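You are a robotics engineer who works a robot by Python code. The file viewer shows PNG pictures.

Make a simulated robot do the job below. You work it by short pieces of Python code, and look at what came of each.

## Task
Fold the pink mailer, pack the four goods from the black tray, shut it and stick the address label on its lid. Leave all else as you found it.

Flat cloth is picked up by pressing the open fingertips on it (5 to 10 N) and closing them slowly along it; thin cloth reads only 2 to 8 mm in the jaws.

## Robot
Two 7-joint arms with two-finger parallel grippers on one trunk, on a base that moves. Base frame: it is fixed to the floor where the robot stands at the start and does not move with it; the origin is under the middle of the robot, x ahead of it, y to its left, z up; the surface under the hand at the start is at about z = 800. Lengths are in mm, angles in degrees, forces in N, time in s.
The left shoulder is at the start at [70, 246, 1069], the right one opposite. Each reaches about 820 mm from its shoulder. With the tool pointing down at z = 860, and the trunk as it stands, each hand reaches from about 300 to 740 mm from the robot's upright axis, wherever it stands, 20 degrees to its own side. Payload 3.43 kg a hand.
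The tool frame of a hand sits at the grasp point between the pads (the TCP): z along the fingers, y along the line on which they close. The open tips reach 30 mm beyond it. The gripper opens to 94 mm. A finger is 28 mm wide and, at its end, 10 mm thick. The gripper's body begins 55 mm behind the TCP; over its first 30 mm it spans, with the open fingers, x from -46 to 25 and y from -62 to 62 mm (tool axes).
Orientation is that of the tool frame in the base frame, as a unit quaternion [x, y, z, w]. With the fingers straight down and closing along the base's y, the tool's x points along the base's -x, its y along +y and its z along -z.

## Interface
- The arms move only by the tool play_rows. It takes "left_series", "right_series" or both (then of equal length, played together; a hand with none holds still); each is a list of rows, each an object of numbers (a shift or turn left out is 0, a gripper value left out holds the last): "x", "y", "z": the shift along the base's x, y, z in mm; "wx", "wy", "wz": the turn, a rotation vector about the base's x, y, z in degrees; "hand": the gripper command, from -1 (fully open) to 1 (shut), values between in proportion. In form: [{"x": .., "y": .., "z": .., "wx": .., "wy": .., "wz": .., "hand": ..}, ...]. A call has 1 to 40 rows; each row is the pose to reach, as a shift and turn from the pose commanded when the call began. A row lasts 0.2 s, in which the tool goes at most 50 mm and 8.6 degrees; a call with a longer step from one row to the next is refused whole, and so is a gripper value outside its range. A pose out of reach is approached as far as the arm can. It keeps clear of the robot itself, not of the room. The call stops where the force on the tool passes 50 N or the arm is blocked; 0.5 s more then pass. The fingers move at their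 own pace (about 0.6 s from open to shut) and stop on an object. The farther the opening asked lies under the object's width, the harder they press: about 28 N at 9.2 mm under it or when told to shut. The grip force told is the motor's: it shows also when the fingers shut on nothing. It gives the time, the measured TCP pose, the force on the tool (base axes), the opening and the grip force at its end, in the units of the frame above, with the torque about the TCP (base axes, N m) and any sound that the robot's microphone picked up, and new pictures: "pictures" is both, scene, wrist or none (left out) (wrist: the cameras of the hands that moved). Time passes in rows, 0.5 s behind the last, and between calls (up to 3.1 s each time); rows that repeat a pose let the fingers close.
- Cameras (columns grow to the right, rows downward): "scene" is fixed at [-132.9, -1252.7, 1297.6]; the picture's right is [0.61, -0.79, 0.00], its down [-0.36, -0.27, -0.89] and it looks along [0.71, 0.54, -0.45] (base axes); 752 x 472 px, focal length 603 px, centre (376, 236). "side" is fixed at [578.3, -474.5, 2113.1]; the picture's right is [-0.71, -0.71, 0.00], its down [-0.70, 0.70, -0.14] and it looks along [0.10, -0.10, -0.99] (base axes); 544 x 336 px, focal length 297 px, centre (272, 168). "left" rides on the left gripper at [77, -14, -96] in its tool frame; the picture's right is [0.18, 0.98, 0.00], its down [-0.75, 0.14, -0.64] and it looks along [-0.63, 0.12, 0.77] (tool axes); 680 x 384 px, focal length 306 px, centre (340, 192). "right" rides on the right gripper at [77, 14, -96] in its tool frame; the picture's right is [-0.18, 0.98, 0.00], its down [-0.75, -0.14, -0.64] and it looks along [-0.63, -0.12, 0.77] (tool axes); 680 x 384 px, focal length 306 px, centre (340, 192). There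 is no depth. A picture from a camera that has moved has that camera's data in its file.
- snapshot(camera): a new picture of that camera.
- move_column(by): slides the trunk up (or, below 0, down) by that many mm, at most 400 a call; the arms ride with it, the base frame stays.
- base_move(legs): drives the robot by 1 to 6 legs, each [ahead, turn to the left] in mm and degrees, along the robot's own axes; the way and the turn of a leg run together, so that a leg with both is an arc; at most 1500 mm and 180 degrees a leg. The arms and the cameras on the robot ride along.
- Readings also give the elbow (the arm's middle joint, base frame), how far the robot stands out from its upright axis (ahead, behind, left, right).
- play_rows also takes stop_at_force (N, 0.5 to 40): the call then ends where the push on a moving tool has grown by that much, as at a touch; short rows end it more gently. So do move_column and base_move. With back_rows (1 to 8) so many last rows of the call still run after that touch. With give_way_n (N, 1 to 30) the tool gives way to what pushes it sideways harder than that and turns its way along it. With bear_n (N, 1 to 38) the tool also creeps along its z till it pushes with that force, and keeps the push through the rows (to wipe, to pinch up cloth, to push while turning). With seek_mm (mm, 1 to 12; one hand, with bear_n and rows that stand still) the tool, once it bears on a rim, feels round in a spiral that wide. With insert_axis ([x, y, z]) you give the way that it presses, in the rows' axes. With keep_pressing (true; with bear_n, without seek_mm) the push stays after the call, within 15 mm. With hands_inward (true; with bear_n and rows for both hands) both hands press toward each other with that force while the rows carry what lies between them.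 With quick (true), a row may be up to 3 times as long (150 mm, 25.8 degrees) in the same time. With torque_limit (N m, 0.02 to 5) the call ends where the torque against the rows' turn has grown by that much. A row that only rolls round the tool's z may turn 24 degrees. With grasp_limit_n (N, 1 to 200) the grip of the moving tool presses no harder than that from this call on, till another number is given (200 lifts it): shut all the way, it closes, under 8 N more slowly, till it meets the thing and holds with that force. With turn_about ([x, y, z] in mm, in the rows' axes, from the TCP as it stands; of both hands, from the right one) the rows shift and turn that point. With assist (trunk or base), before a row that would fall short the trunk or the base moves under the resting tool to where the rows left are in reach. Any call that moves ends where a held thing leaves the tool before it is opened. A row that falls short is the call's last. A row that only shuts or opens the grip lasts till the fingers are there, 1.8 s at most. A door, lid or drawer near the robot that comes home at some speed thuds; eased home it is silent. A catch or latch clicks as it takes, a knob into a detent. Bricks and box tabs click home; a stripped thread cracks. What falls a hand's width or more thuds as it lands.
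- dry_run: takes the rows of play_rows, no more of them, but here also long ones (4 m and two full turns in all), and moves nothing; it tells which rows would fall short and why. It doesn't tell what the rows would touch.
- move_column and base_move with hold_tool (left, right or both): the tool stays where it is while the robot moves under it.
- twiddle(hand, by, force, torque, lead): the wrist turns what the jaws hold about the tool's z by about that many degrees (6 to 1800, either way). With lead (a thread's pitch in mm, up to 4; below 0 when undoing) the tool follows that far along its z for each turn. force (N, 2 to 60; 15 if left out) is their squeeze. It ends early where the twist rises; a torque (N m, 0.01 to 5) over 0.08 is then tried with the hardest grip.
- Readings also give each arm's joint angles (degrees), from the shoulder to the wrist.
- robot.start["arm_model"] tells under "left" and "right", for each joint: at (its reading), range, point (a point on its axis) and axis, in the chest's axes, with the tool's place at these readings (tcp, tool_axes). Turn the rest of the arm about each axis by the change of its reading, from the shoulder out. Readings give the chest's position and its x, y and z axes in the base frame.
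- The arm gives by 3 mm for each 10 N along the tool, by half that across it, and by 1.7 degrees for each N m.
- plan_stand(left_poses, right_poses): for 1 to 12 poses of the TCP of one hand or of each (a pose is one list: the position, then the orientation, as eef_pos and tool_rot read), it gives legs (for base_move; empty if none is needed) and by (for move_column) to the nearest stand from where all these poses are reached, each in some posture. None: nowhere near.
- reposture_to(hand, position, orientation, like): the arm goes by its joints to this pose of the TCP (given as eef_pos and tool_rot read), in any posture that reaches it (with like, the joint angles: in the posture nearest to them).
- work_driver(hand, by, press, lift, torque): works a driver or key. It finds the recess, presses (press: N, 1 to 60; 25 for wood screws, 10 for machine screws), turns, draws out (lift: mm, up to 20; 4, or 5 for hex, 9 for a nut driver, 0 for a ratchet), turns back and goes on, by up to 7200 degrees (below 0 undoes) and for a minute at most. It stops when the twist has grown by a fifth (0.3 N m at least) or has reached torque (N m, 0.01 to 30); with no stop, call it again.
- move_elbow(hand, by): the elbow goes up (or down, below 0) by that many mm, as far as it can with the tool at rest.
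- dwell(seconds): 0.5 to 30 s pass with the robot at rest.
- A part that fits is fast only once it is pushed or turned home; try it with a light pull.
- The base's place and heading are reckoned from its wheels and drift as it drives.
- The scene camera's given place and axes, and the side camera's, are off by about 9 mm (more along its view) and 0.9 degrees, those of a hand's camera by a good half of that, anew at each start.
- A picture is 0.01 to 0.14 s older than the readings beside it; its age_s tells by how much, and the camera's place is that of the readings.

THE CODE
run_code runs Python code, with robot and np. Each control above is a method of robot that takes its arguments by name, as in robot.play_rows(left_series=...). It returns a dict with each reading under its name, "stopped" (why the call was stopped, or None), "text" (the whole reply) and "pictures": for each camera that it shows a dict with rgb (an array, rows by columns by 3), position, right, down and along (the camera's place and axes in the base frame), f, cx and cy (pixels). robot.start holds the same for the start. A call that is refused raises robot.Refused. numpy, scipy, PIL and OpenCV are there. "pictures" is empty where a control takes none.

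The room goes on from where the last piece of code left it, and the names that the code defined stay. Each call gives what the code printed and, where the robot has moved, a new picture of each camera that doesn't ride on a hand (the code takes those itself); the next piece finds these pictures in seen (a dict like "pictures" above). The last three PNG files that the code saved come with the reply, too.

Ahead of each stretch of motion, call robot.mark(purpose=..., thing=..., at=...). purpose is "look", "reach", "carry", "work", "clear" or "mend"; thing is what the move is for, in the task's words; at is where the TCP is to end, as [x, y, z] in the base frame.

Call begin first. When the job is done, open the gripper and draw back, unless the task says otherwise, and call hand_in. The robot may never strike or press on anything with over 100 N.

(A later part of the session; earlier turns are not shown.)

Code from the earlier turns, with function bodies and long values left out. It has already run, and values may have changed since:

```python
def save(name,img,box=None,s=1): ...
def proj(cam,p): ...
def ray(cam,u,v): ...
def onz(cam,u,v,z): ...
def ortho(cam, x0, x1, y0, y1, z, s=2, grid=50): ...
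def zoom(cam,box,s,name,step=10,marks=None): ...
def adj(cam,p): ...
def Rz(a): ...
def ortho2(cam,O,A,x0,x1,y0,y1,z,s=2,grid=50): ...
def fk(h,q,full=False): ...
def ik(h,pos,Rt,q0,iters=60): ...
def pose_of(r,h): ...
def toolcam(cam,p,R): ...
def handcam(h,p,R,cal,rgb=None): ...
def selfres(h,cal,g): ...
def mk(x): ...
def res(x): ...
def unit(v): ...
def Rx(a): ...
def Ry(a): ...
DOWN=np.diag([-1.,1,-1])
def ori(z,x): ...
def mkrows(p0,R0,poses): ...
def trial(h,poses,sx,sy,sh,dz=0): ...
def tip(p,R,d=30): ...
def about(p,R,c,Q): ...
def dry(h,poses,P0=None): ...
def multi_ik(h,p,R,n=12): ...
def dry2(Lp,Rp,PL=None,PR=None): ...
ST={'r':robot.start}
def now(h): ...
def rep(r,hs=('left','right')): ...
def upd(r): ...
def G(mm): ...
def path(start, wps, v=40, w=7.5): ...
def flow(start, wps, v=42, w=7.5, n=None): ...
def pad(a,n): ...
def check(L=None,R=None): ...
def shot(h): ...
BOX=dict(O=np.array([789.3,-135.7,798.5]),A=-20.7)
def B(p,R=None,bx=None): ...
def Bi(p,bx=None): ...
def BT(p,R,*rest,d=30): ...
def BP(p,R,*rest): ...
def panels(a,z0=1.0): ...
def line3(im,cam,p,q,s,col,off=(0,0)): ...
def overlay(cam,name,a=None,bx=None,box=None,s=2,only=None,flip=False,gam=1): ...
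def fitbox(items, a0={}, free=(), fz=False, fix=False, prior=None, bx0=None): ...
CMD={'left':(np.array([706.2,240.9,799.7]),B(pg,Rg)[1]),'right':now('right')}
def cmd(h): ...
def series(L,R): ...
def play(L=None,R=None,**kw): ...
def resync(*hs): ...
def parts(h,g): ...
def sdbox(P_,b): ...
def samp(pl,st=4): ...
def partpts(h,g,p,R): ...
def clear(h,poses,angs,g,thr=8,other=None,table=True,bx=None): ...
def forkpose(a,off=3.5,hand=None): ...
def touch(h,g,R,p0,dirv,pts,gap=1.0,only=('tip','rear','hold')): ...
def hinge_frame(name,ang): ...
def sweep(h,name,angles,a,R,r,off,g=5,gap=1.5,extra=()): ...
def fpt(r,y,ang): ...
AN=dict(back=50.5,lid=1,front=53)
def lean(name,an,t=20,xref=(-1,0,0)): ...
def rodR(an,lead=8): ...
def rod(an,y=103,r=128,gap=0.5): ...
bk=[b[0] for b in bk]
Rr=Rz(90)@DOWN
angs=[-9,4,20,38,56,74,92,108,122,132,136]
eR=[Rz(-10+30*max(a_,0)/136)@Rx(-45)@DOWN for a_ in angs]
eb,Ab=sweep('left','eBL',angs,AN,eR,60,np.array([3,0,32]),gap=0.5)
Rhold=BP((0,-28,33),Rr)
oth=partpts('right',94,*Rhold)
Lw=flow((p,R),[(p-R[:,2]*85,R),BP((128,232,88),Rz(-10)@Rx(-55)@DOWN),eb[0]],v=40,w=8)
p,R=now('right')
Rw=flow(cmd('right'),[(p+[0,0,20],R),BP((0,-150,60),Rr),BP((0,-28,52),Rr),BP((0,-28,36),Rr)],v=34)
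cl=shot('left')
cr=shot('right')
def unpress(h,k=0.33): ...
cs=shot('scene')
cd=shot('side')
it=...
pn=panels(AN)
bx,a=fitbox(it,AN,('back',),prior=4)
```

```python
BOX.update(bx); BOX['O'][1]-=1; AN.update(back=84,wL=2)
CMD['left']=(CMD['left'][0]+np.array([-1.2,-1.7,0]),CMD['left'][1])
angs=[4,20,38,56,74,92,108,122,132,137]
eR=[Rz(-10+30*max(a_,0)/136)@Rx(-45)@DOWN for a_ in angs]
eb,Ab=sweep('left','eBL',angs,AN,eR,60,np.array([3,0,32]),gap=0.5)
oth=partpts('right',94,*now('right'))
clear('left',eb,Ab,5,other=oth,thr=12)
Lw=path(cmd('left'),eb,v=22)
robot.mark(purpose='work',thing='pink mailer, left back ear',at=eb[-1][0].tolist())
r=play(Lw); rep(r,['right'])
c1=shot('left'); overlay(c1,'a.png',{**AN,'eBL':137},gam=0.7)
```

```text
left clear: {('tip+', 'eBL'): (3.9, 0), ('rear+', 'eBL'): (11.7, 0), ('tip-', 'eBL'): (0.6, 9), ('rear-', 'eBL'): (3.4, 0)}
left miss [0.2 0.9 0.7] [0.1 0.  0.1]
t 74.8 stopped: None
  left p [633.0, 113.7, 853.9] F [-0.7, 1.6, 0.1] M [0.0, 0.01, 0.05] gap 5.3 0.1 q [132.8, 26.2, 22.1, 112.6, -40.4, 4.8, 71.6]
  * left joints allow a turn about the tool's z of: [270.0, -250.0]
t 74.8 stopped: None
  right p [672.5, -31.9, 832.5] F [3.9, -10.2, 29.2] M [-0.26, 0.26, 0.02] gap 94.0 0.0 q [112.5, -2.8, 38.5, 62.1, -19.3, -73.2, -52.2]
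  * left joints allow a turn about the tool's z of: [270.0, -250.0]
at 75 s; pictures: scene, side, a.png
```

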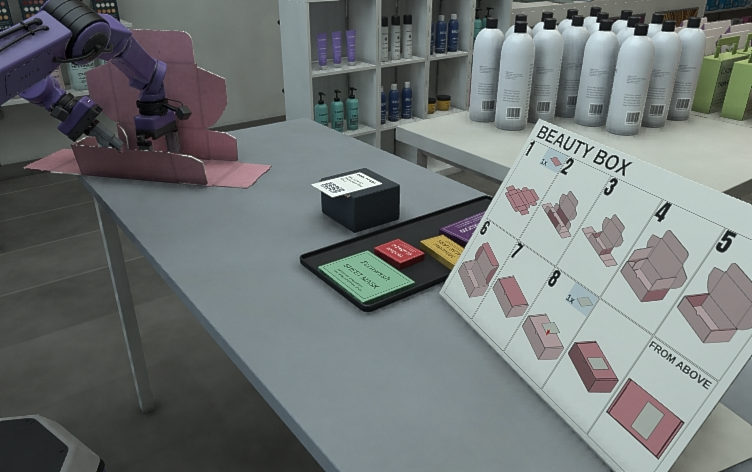

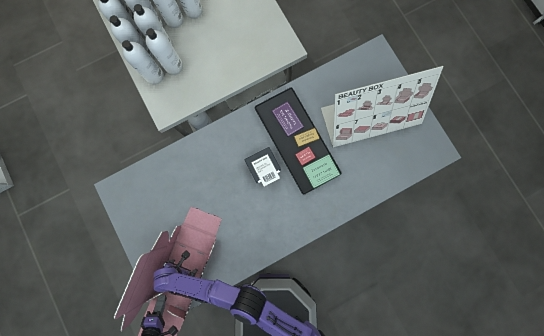

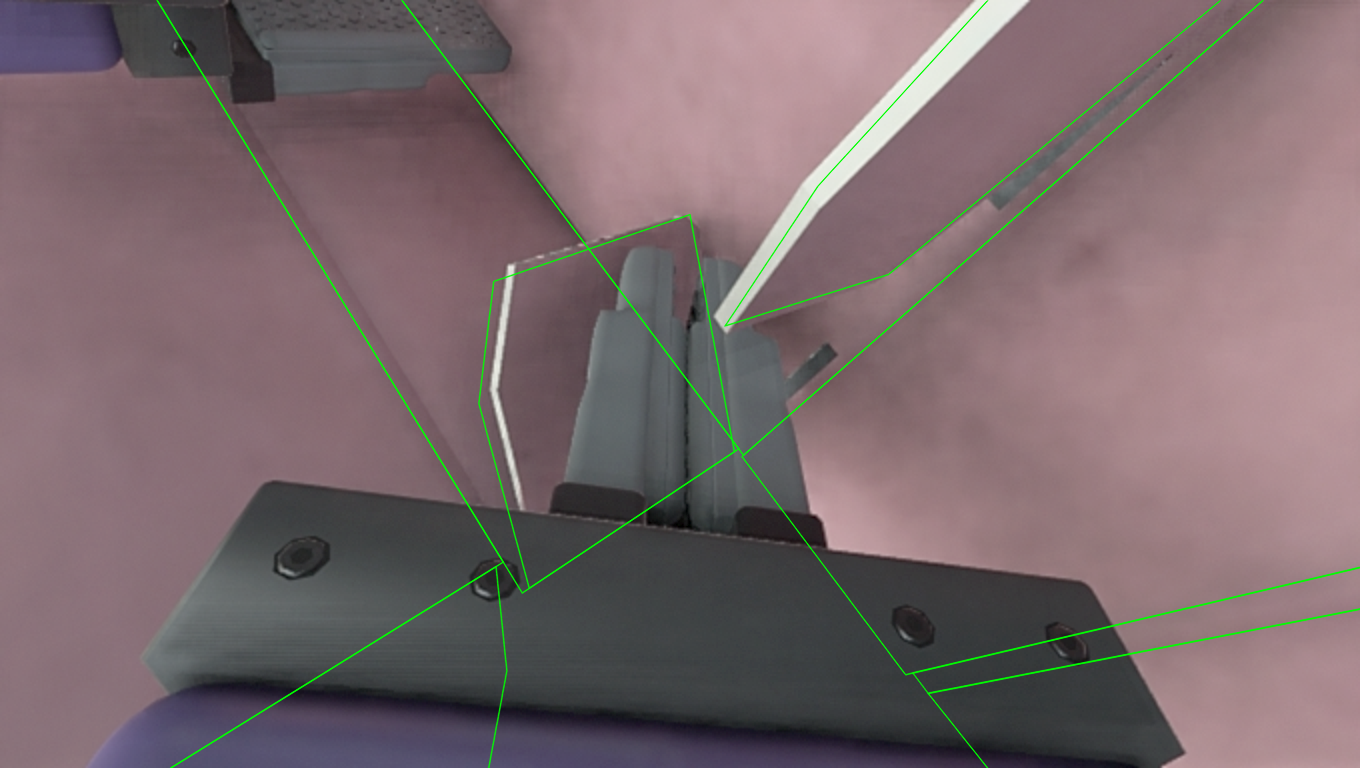

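```python
AN.update(eBL=88)
def sidepose(h,sy,th,psi,r,t,g,a,gap=1.0,outer=None,x=0):
    S='L' if sy>0 else 'R'; aa={**a,'s'+S:th,'i'+S:psi}; pn=panels(aa)
    fl=pn['i'+S]; o=(fl[0]+fl[3])/2; d=unit((fl[1]+fl[2])/2-o); A_=np.radians(th+psi); n=np.array([0,-sy*np.sin(A_),np.cos(A_)])
    pts=samp(fl,1.5); pts=pts[np.abs(pts[:,0]-x)<25]; pts=np.r_[pts,pts[(pts-o)@d>73]+d*1.0]
    R=Rx(-sy*t)@DOWN; inner='-' if sy>0 else '+'; out='+' if sy>0 else '-'
    # inner fingertip centre
    e=R[:,1]*sy
    p=touch(h,g,R,o+[x,0,0]+d*r-n*(25 if psi>100 else 70)-R[:,2]*30+e*(g/2+4.75),n,pts,gap,only=('tip'+inner,'rear'+inner))
    if outer is not None:
        c=p-e*g/2; w=samp(pn['s'+S],1.5); w=w[np.abs(w[:,0]-x)<25]
        for g2 in np.arange(94,4,-0.5):
            p2=c+e*g2/2; T=(w-p2)@R
            if min(sdbox(T,b).min() for k,b in parts(h,g2).items() if k.endswith(out))<=outer: break
        p,g=p2,g2
    return B(p,R)+(G(g),),aa,g
def sideplan(h,sy,a,st1,gap=1.0):
    P1=[sidepose(h,sy,*s_,a,gap) for s_ in st1]
    P2=[sidepose(h,sy,*s_,a,gap) for s_ in [(90,10,50,33,26),(90,24,50,32,34),(90,38,50,31,42),(90,52,50,30,50),(90,66,50,28,58),(90,80,50,26,65)]]
    P3=[sidepose(h,sy,*s_,60,a,gap,outer=2.5) for s_ in [(90,92,50,24),(90,103,50,21),(90,114,50,18),(90,124,51,14),(90,133,53,10),(90,141,56,7),(90,149,59,4),(90,156,62,2),(90,162,65,1),(90,168,67,0)]]
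    return P1,P2,P3
st1=[(-6,0,60,56,5),(3,0,58,56,5),(12,0,56,55,5),(22,0,54,53,5),(32,0,52,51,5),(42,0,50,48,5),(52,0,50,45,5),(62,0,50,42,5),(72,0,50,39,5),(81,0,50,36,11),(89,0,50,34,18)]
P1,P2,P3=sideplan('left',1,AN,st1)
for P_ in (P1,P2,P3):
    print([(Bi(e[0][0])[1:].round().tolist(),e[2]) for e in P_])
    clear('left',[e[0] for e in P_],[e[1] for e in P_],[e[2] for e in P_],other=oth,thr=10)
    clear('right',[now('right')]*len(P_),[e[1] for e in P_],94,thr=15,table=False)
go=flow(cmd('left'),[eb[6],BT((15,170,42),Rz(8)@Rx(-46)@DOWN),BT((0,295,32),Rx(-54)@DOWN),BT((0,305,-18),Rx(-56)@DOWN),P1[0][0]],v=36)
clear('left',go[3:],AN,5,thr=10)
check(go+[e[0] for e in P1[1:]]); check([e[0] for e in P1+P2+P3])
```

```text
[([295.0, -33.0], 5), ([298.0, -6.0], 5), ([295.0, 26.0], 5), ([287.0, 54.0], 5), ([274.0, 79.0], 5), ([256.0, 101.0], 5), ([239.0, 120.0], 5), ([219.0, 135.0], 5), ([197.0, 146.0], 5), ([178.0, 151.0], 11), ([161.0, 153.0], 18)]
left clear: {('tip-', 'iL'): (1.0, 5), ('rear-', 'iL'): (1.7, 0)}
right clear: {('tip+', 'base'): (1.4, 0), ('tip-', 'base'): (1.4, 0)}
[([152.0, 151.0], 26), ([141.0, 146.0], 34), ([132.0, 139.0], 42), ([125.0, 128.0], 50), ([121.0, 117.0], 58), ([119.0, 106.0], 65)]
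left clear: {('tip-', 'iL'): (1.0, 0), ('tip+', 'eBL'): (9.6, 4), ('tip+', 'sL'): (6.8, 4), ('tip+', 'pL'): (7.2, 4)}
right clear: {('tip+', 'base'): (1.4, 0), ('tip-', 'base'): (1.4, 0)}
[([114.0, 99.0], np.float64(57.5)), ([112.0, 92.0], np.float64(56.0)), ([112.0, 85.0], np.float64(53.0)), ([111.0, 79.0], np.float64(49.5)), ([110.0, 74.0], np.float64(46.5)), ([110.0, 67.0], np.float64(43.0)), ([111.0, 61.0], np.float64(39.0)), ([113.0, 55.0], np.float64(35.5)), ([114.0, 50.0], np.float64(31.0)), ([117.0, 45.0], np.float64(25.5))]
left clear: {('tip+', 'eFL'): (8.3, 5), ('tip+', 'eBL'): (2.0, 1), ('tip+', 'sL'): (2.1, 3), ('tip+', 'pL'): (9.9, 0), ('tip-', 'iL'): (1.0, 1), ('rear+', 'sL'): (2.0, 9), ('rear+', 'pL'): (2.0, 9), ('rear+', 'eBL'): (2.0, 9), ('rear+', 'eFL'): (8.4, 9), ('rear+', 'iL'): (8.5, 9), ('rear-', 'iL'): (5.0, 9)}
right clear: {('tip+', 'base'): (1.4, 0), ('tip-', 'base'): (1.4, 0)}
left clear: {}
dry 22 0 every row is in reach
dry 27 0 every row is in reach
at 75 s; pictures: scene, side
```

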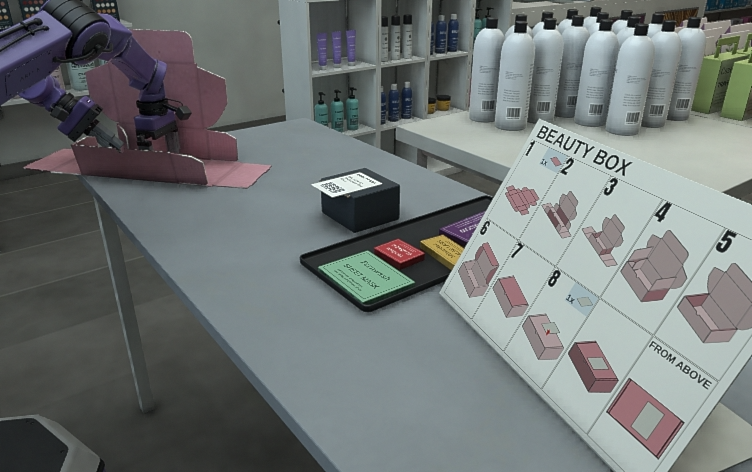

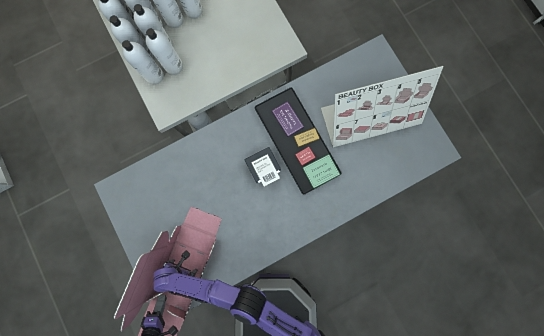

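```python
robot.mark(purpose='reach',thing='pink mailer, left side flap',at=P1[0][0][0].tolist())
play(go[:5])
cl=shot('left'); overlay(cl,'a.png',AN,gam=0.7); cd=shot('side'); overlay(cd,'b.png',AN,box=(70,180,280,336),s=6)
```

```text
left miss [0.3 0.4 0.6] [0.  0.1 0.1]
t 77.3 stopped: None
  left p [565.9, 223.1, 862.2] F [-0.8, -0.4, -0.2] M [-0.03, 0.0, -0.01] gap 5.4 0.0 q [132.5, 75.0, 29.3, 119.9, -46.2, -30.9, 50.6]
  * left joints allow a turn about the tool's z of: [230.0, -210.0]
at 77 s; pictures: scene, side, a.png, b.png
```

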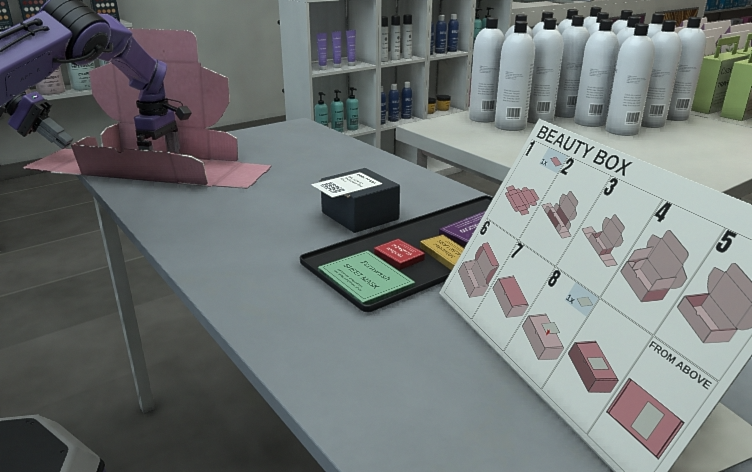

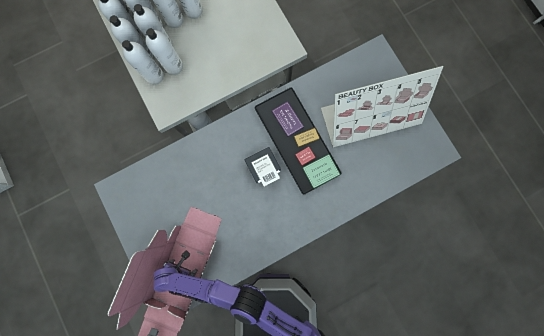

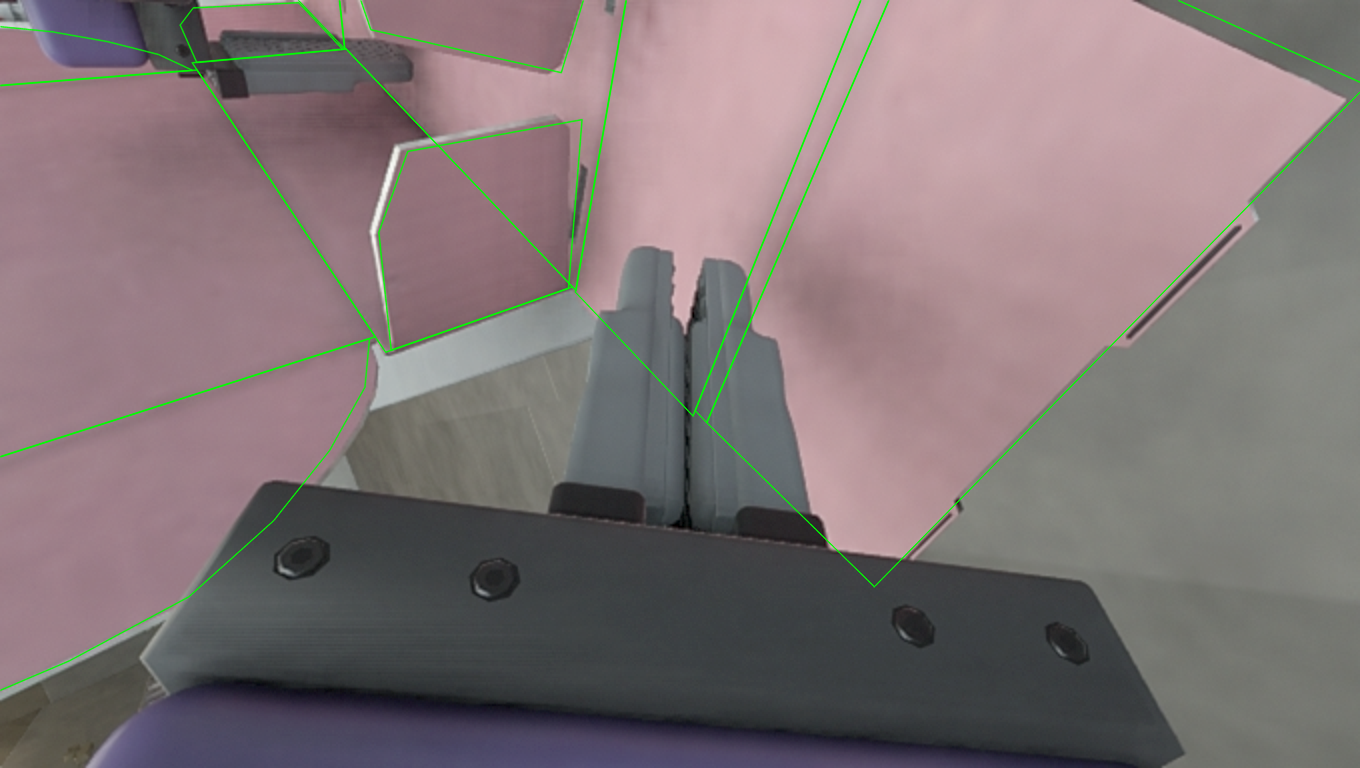

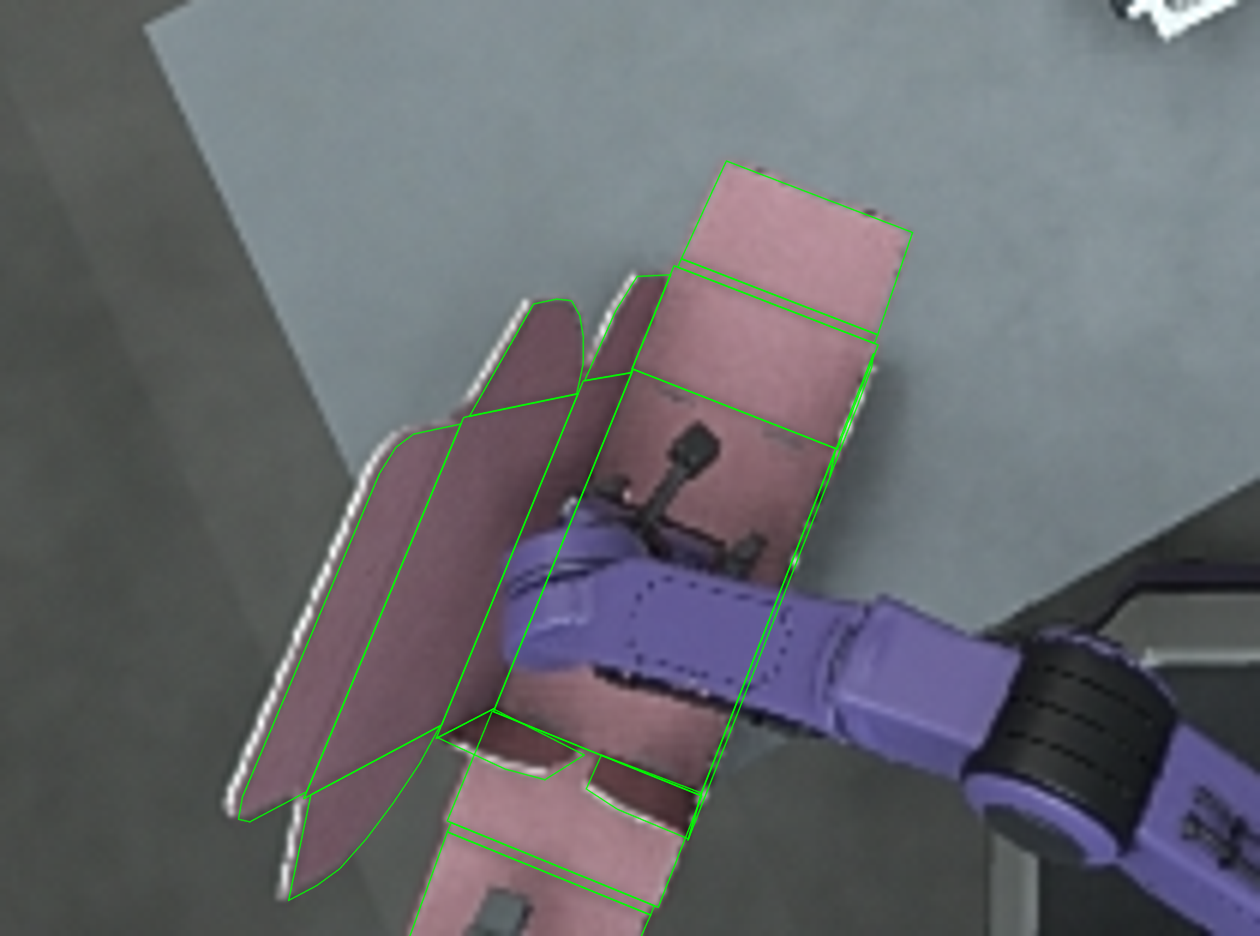

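```python
AN.update(eBL=90,back=82.5)
robot.mark(purpose='reach',thing='pink mailer, left side flap',at=P1[0][0][0].tolist())
play(go[5:])
robot.mark(purpose='work',thing='pink mailer, left wall',at=P1[-1][0][0].tolist())
Lw=path(cmd('left'),[e[0] for e in P1[1:]],v=33)
r=play(Lw); rep(r,['right'])
a={**AN,'sL':89}
cl=shot('left'); overlay(cl,'a.png',a,gam=0.7); cs=shot('scene'); overlay(cs,'b.png',a,box=(0,0,300,220),s=5)
```

```text
left miss [-0.5  2.2 -1.2] [-0.   0.1  0. ]
t 79.4 stopped: None
  left p [533.9, 275.4, 765.6] F [0.2, -0.3, -0.4] M [0.02, 0.03, 0.03] gap 5.4 0.0 q [120.5, 76.5, 20.9, 109.0, 1.4, -33.0, -12.6]
  * left joints allow a turn about the tool's z of: [170.0, -230.0]
left miss [ 1.   1.1 -1.5] [0.2 0.1 0.4]
t 81.9 stopped: None
  left p [590.5, 152.2, 951.1] F [0.5, 0.9, 0.4] M [0.01, 0.01, 0.01] gap 18.1 0.0 q [153.1, 29.4, 16.8, 113.1, 4.1, -35.5, 36.4]
  * left joints allow a turn about the tool's z of: [260.0, -170.0]
t 81.9 stopped: None
  right p [673.2, -31.1, 831.8] F [1.2, -8.7, 28.9] M [-0.21, 0.2, 0.1] gap 94.0 0.0 q [112.4, -2.8, 38.5, 62.1, -19.4, -73.0, -52.3]
  * left joints allow a turn about the tool's z of: [260.0, -170.0]
at 82 s; pictures: scene, side, a.png, b.png
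```

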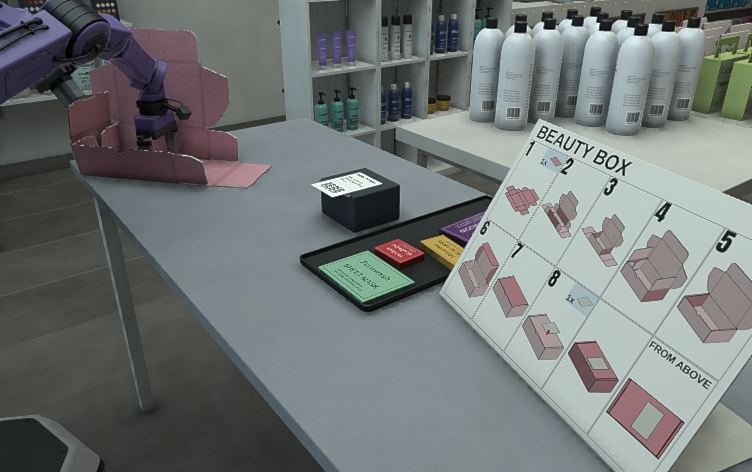

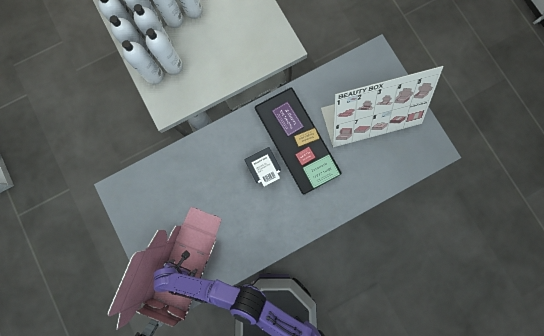

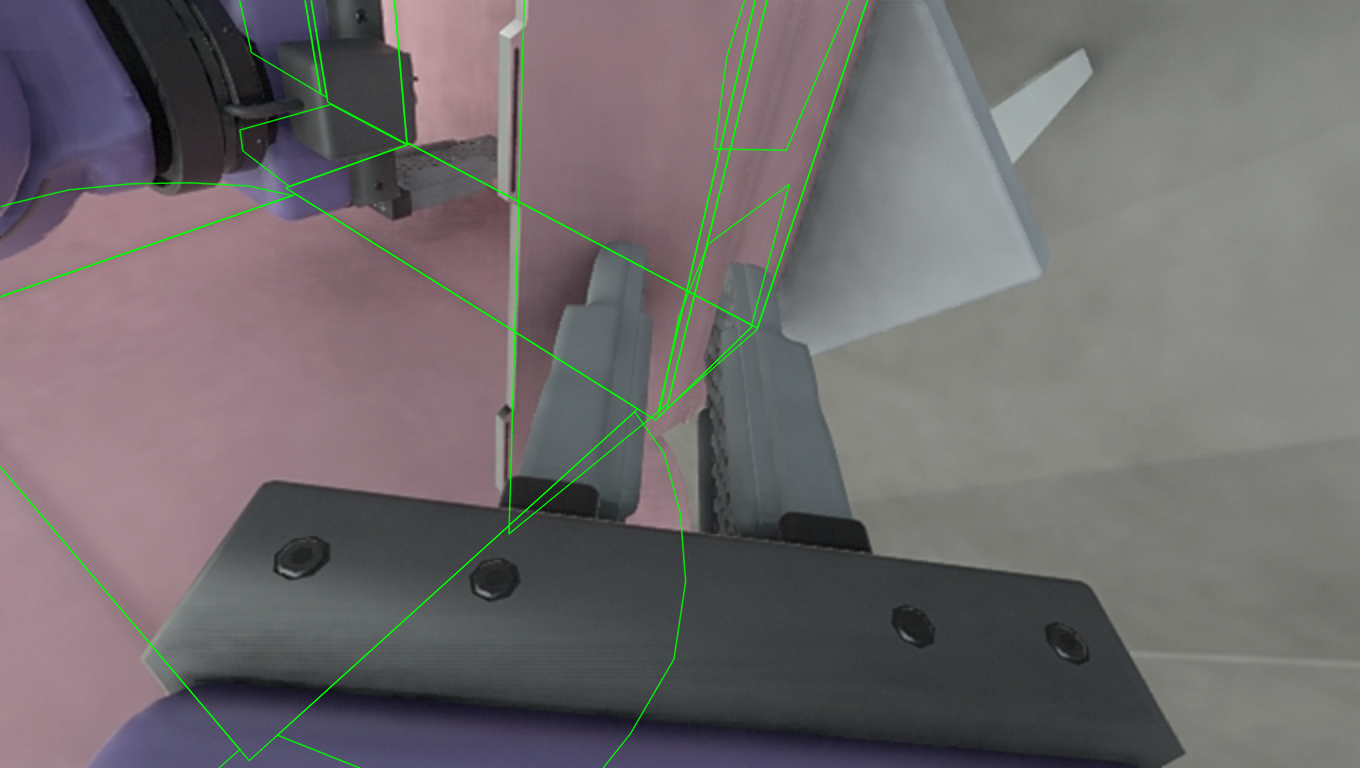

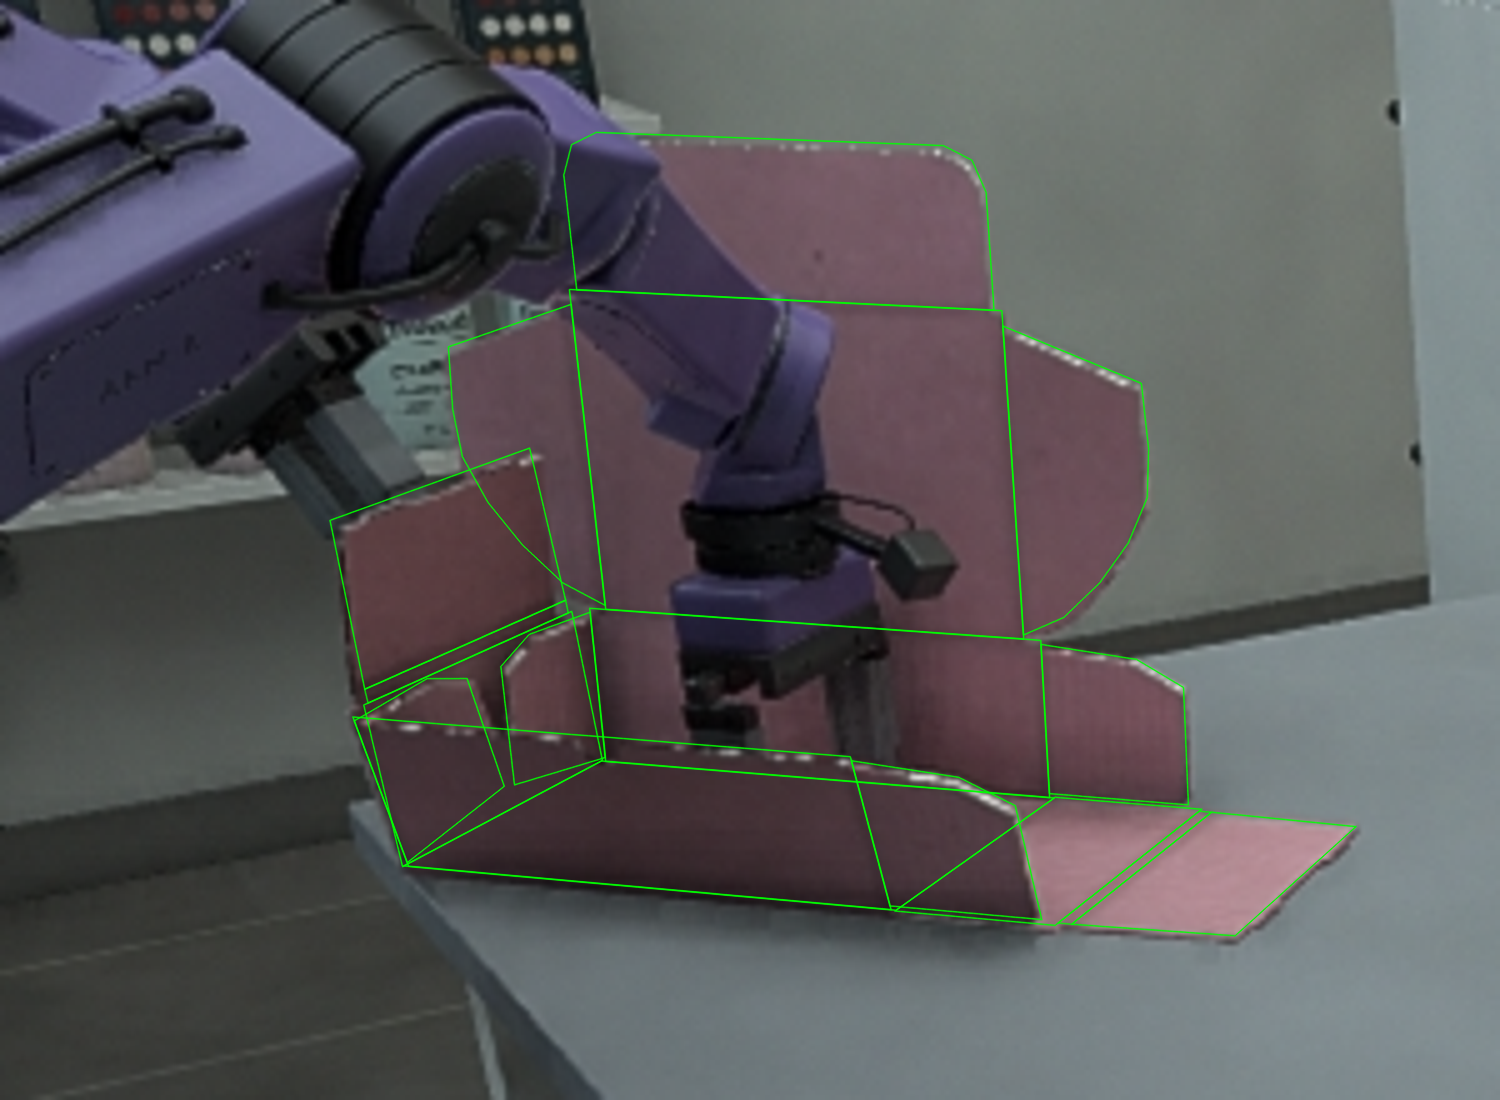

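```python
P2=[sidepose('left',1,*s_,AN,1.0) for s_ in [(90,10,50,33,30),(90,24,50,32,42),(90,38,50,31,54),(90,52,50,30,66),(90,66,50,28,74),(90,80,50,26,70)]]
seq=[e[0] for e in P2+P3[:2]]
Lw=[(q,Q,seq[max(i-1,0)][2]) for i,(q,Q,_) in enumerate(seq)]+[seq[-1]]
robot.mark(purpose='work',thing='pink mailer, left wall',at=seq[-1][0].tolist())
r=play(Lw); rep(r,['right'])
a=P3[1][1]
cl=shot('left'); overlay(cl,'a.png',a,gam=0.7); cs=shot('scene'); overlay(cs,'b.png',a,box=(30,60,200,200),s=8)
```

```text
left miss [-0.1 -0.2  0.8] [ 0.2 -0.4  0.1]
t 84.5 stopped: None
  left p [609.4, 106.4, 892.4] F [0.7, 0.0, 1.9] M [-0.13, -0.07, 0.05] gap 56.5 1.2 q [142.6, 9.9, 19.3, 103.4, 5.6, -35.7, 44.5]
  * left joints allow a turn about the tool's z of: [270.0, -160.0]
t 84.5 stopped: None
  right p [673.1, -31.0, 831.8] F [2.3, -7.4, 27.8] M [-0.25, 0.25, 0.07] gap 94.0 0.1 q [112.3, -2.9, 38.5, 62.1, -19.4, -73.0, -52.3]
  * left joints allow a turn about the tool's z of: [270.0, -160.0]
at 85 s; pictures: scene, side, a.png, b.png
```

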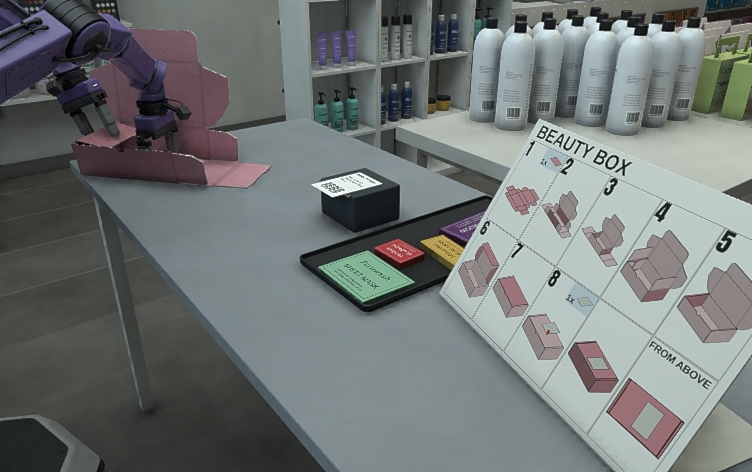

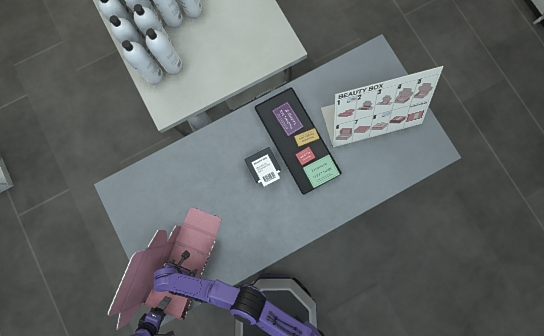

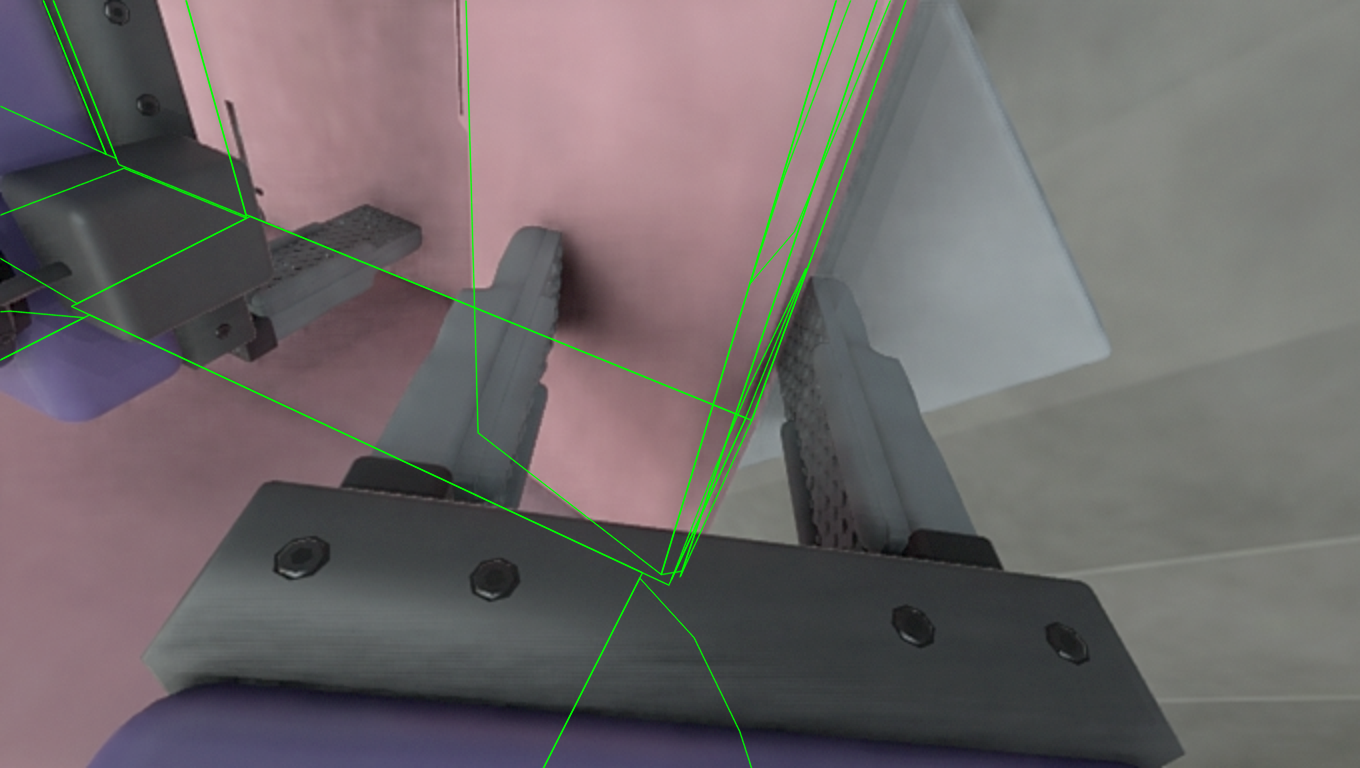

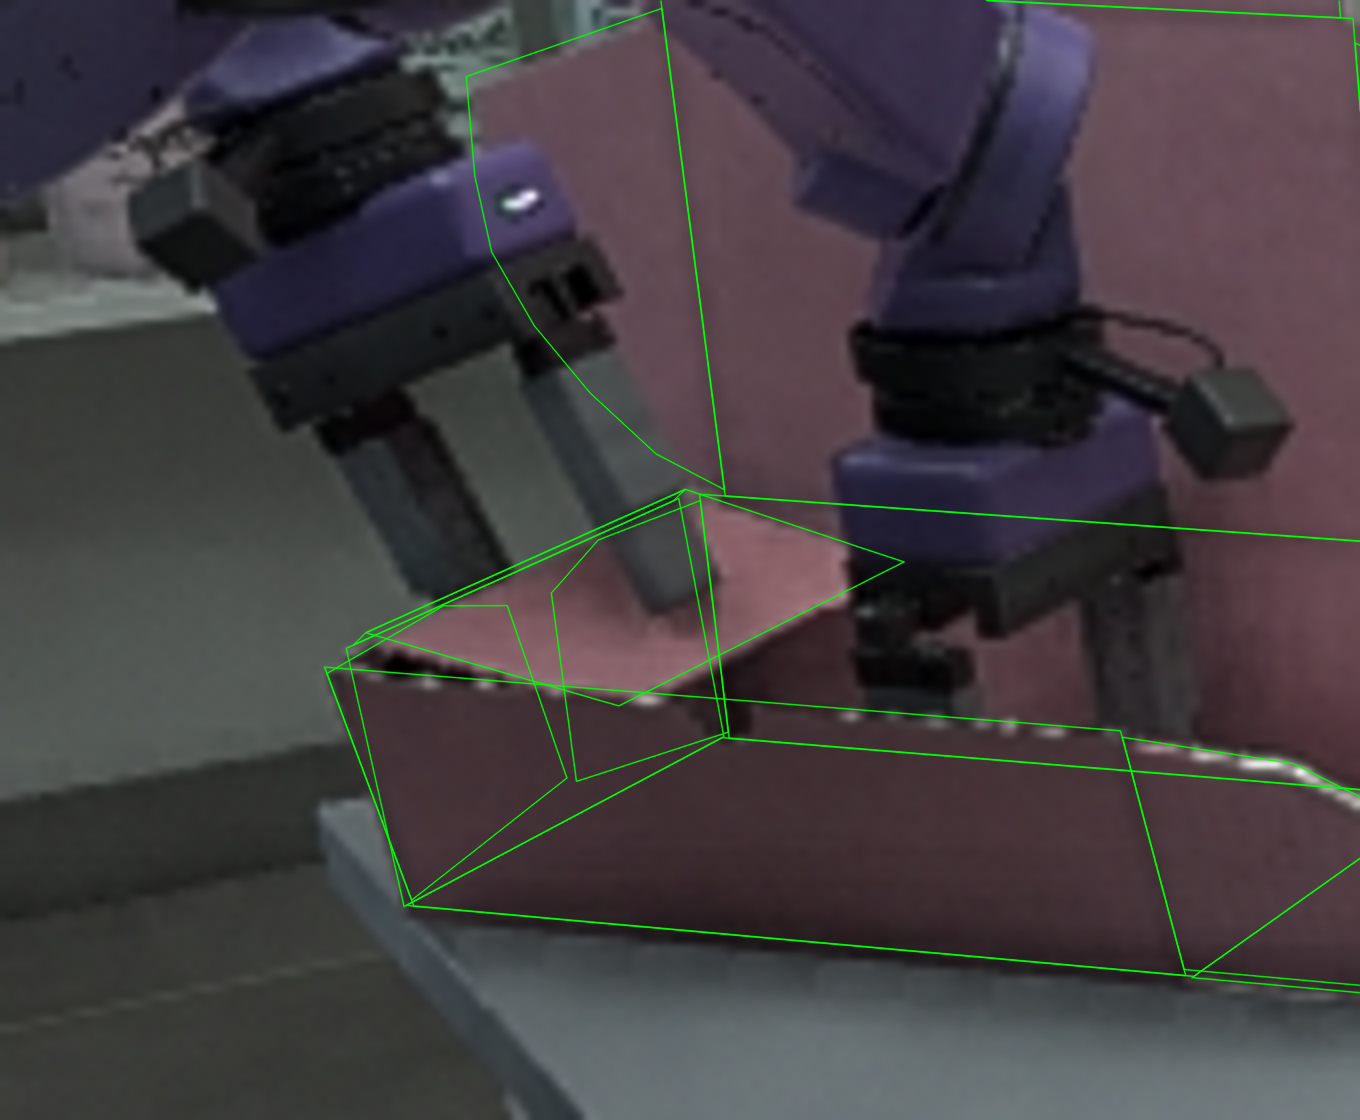

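```python
seq=[e[0] for e in P3[1:]]
Lw=[(q,Q,seq[i-1][2]) for i,(q,Q,_) in enumerate(seq) if i>0]+[seq[-1]]
robot.mark(purpose='work',thing='pink mailer, left wall',at=seq[-1][0].tolist())
r=play(Lw); rep(r,['right'])
a=P3[-1][1]
cl=shot('left'); overlay(cl,'a.png',None,gam=0.7); overlay(cl,'c.png',a,gam=0.7); cs=shot('scene'); overlay(cs,'b.png',None,box=(30,60,200,200),s=8)
```

```text
left miss [0.7 0.4 2.3] [ 0.  -0.2  0.1]
t 86.8 stopped: None
  left p [608.2, 111.4, 847.6] F [0.1, 0.6, 4.8] M [-0.09, -0.05, -0.03] gap 26.6 3.4 q [136.4, -8.2, 14.5, 92.5, 7.4, -50.8, 58.2]
  * left joints allow a turn about the tool's z of: [280.0, -50.0]
t 86.8 stopped: None
  right p [673.1, -30.9, 831.8] F [3.0, -8.2, 29.3] M [-0.27, 0.28, 0.06] gap 94.0 0.1 q [112.3, -2.9, 38.5, 61.9, -19.3, -73.1, -52.3]
  * left joints allow a turn about the tool's z of: [280.0, -50.0]
at 87 s; pictures: scene, side, a.png, c.png, b.png
```

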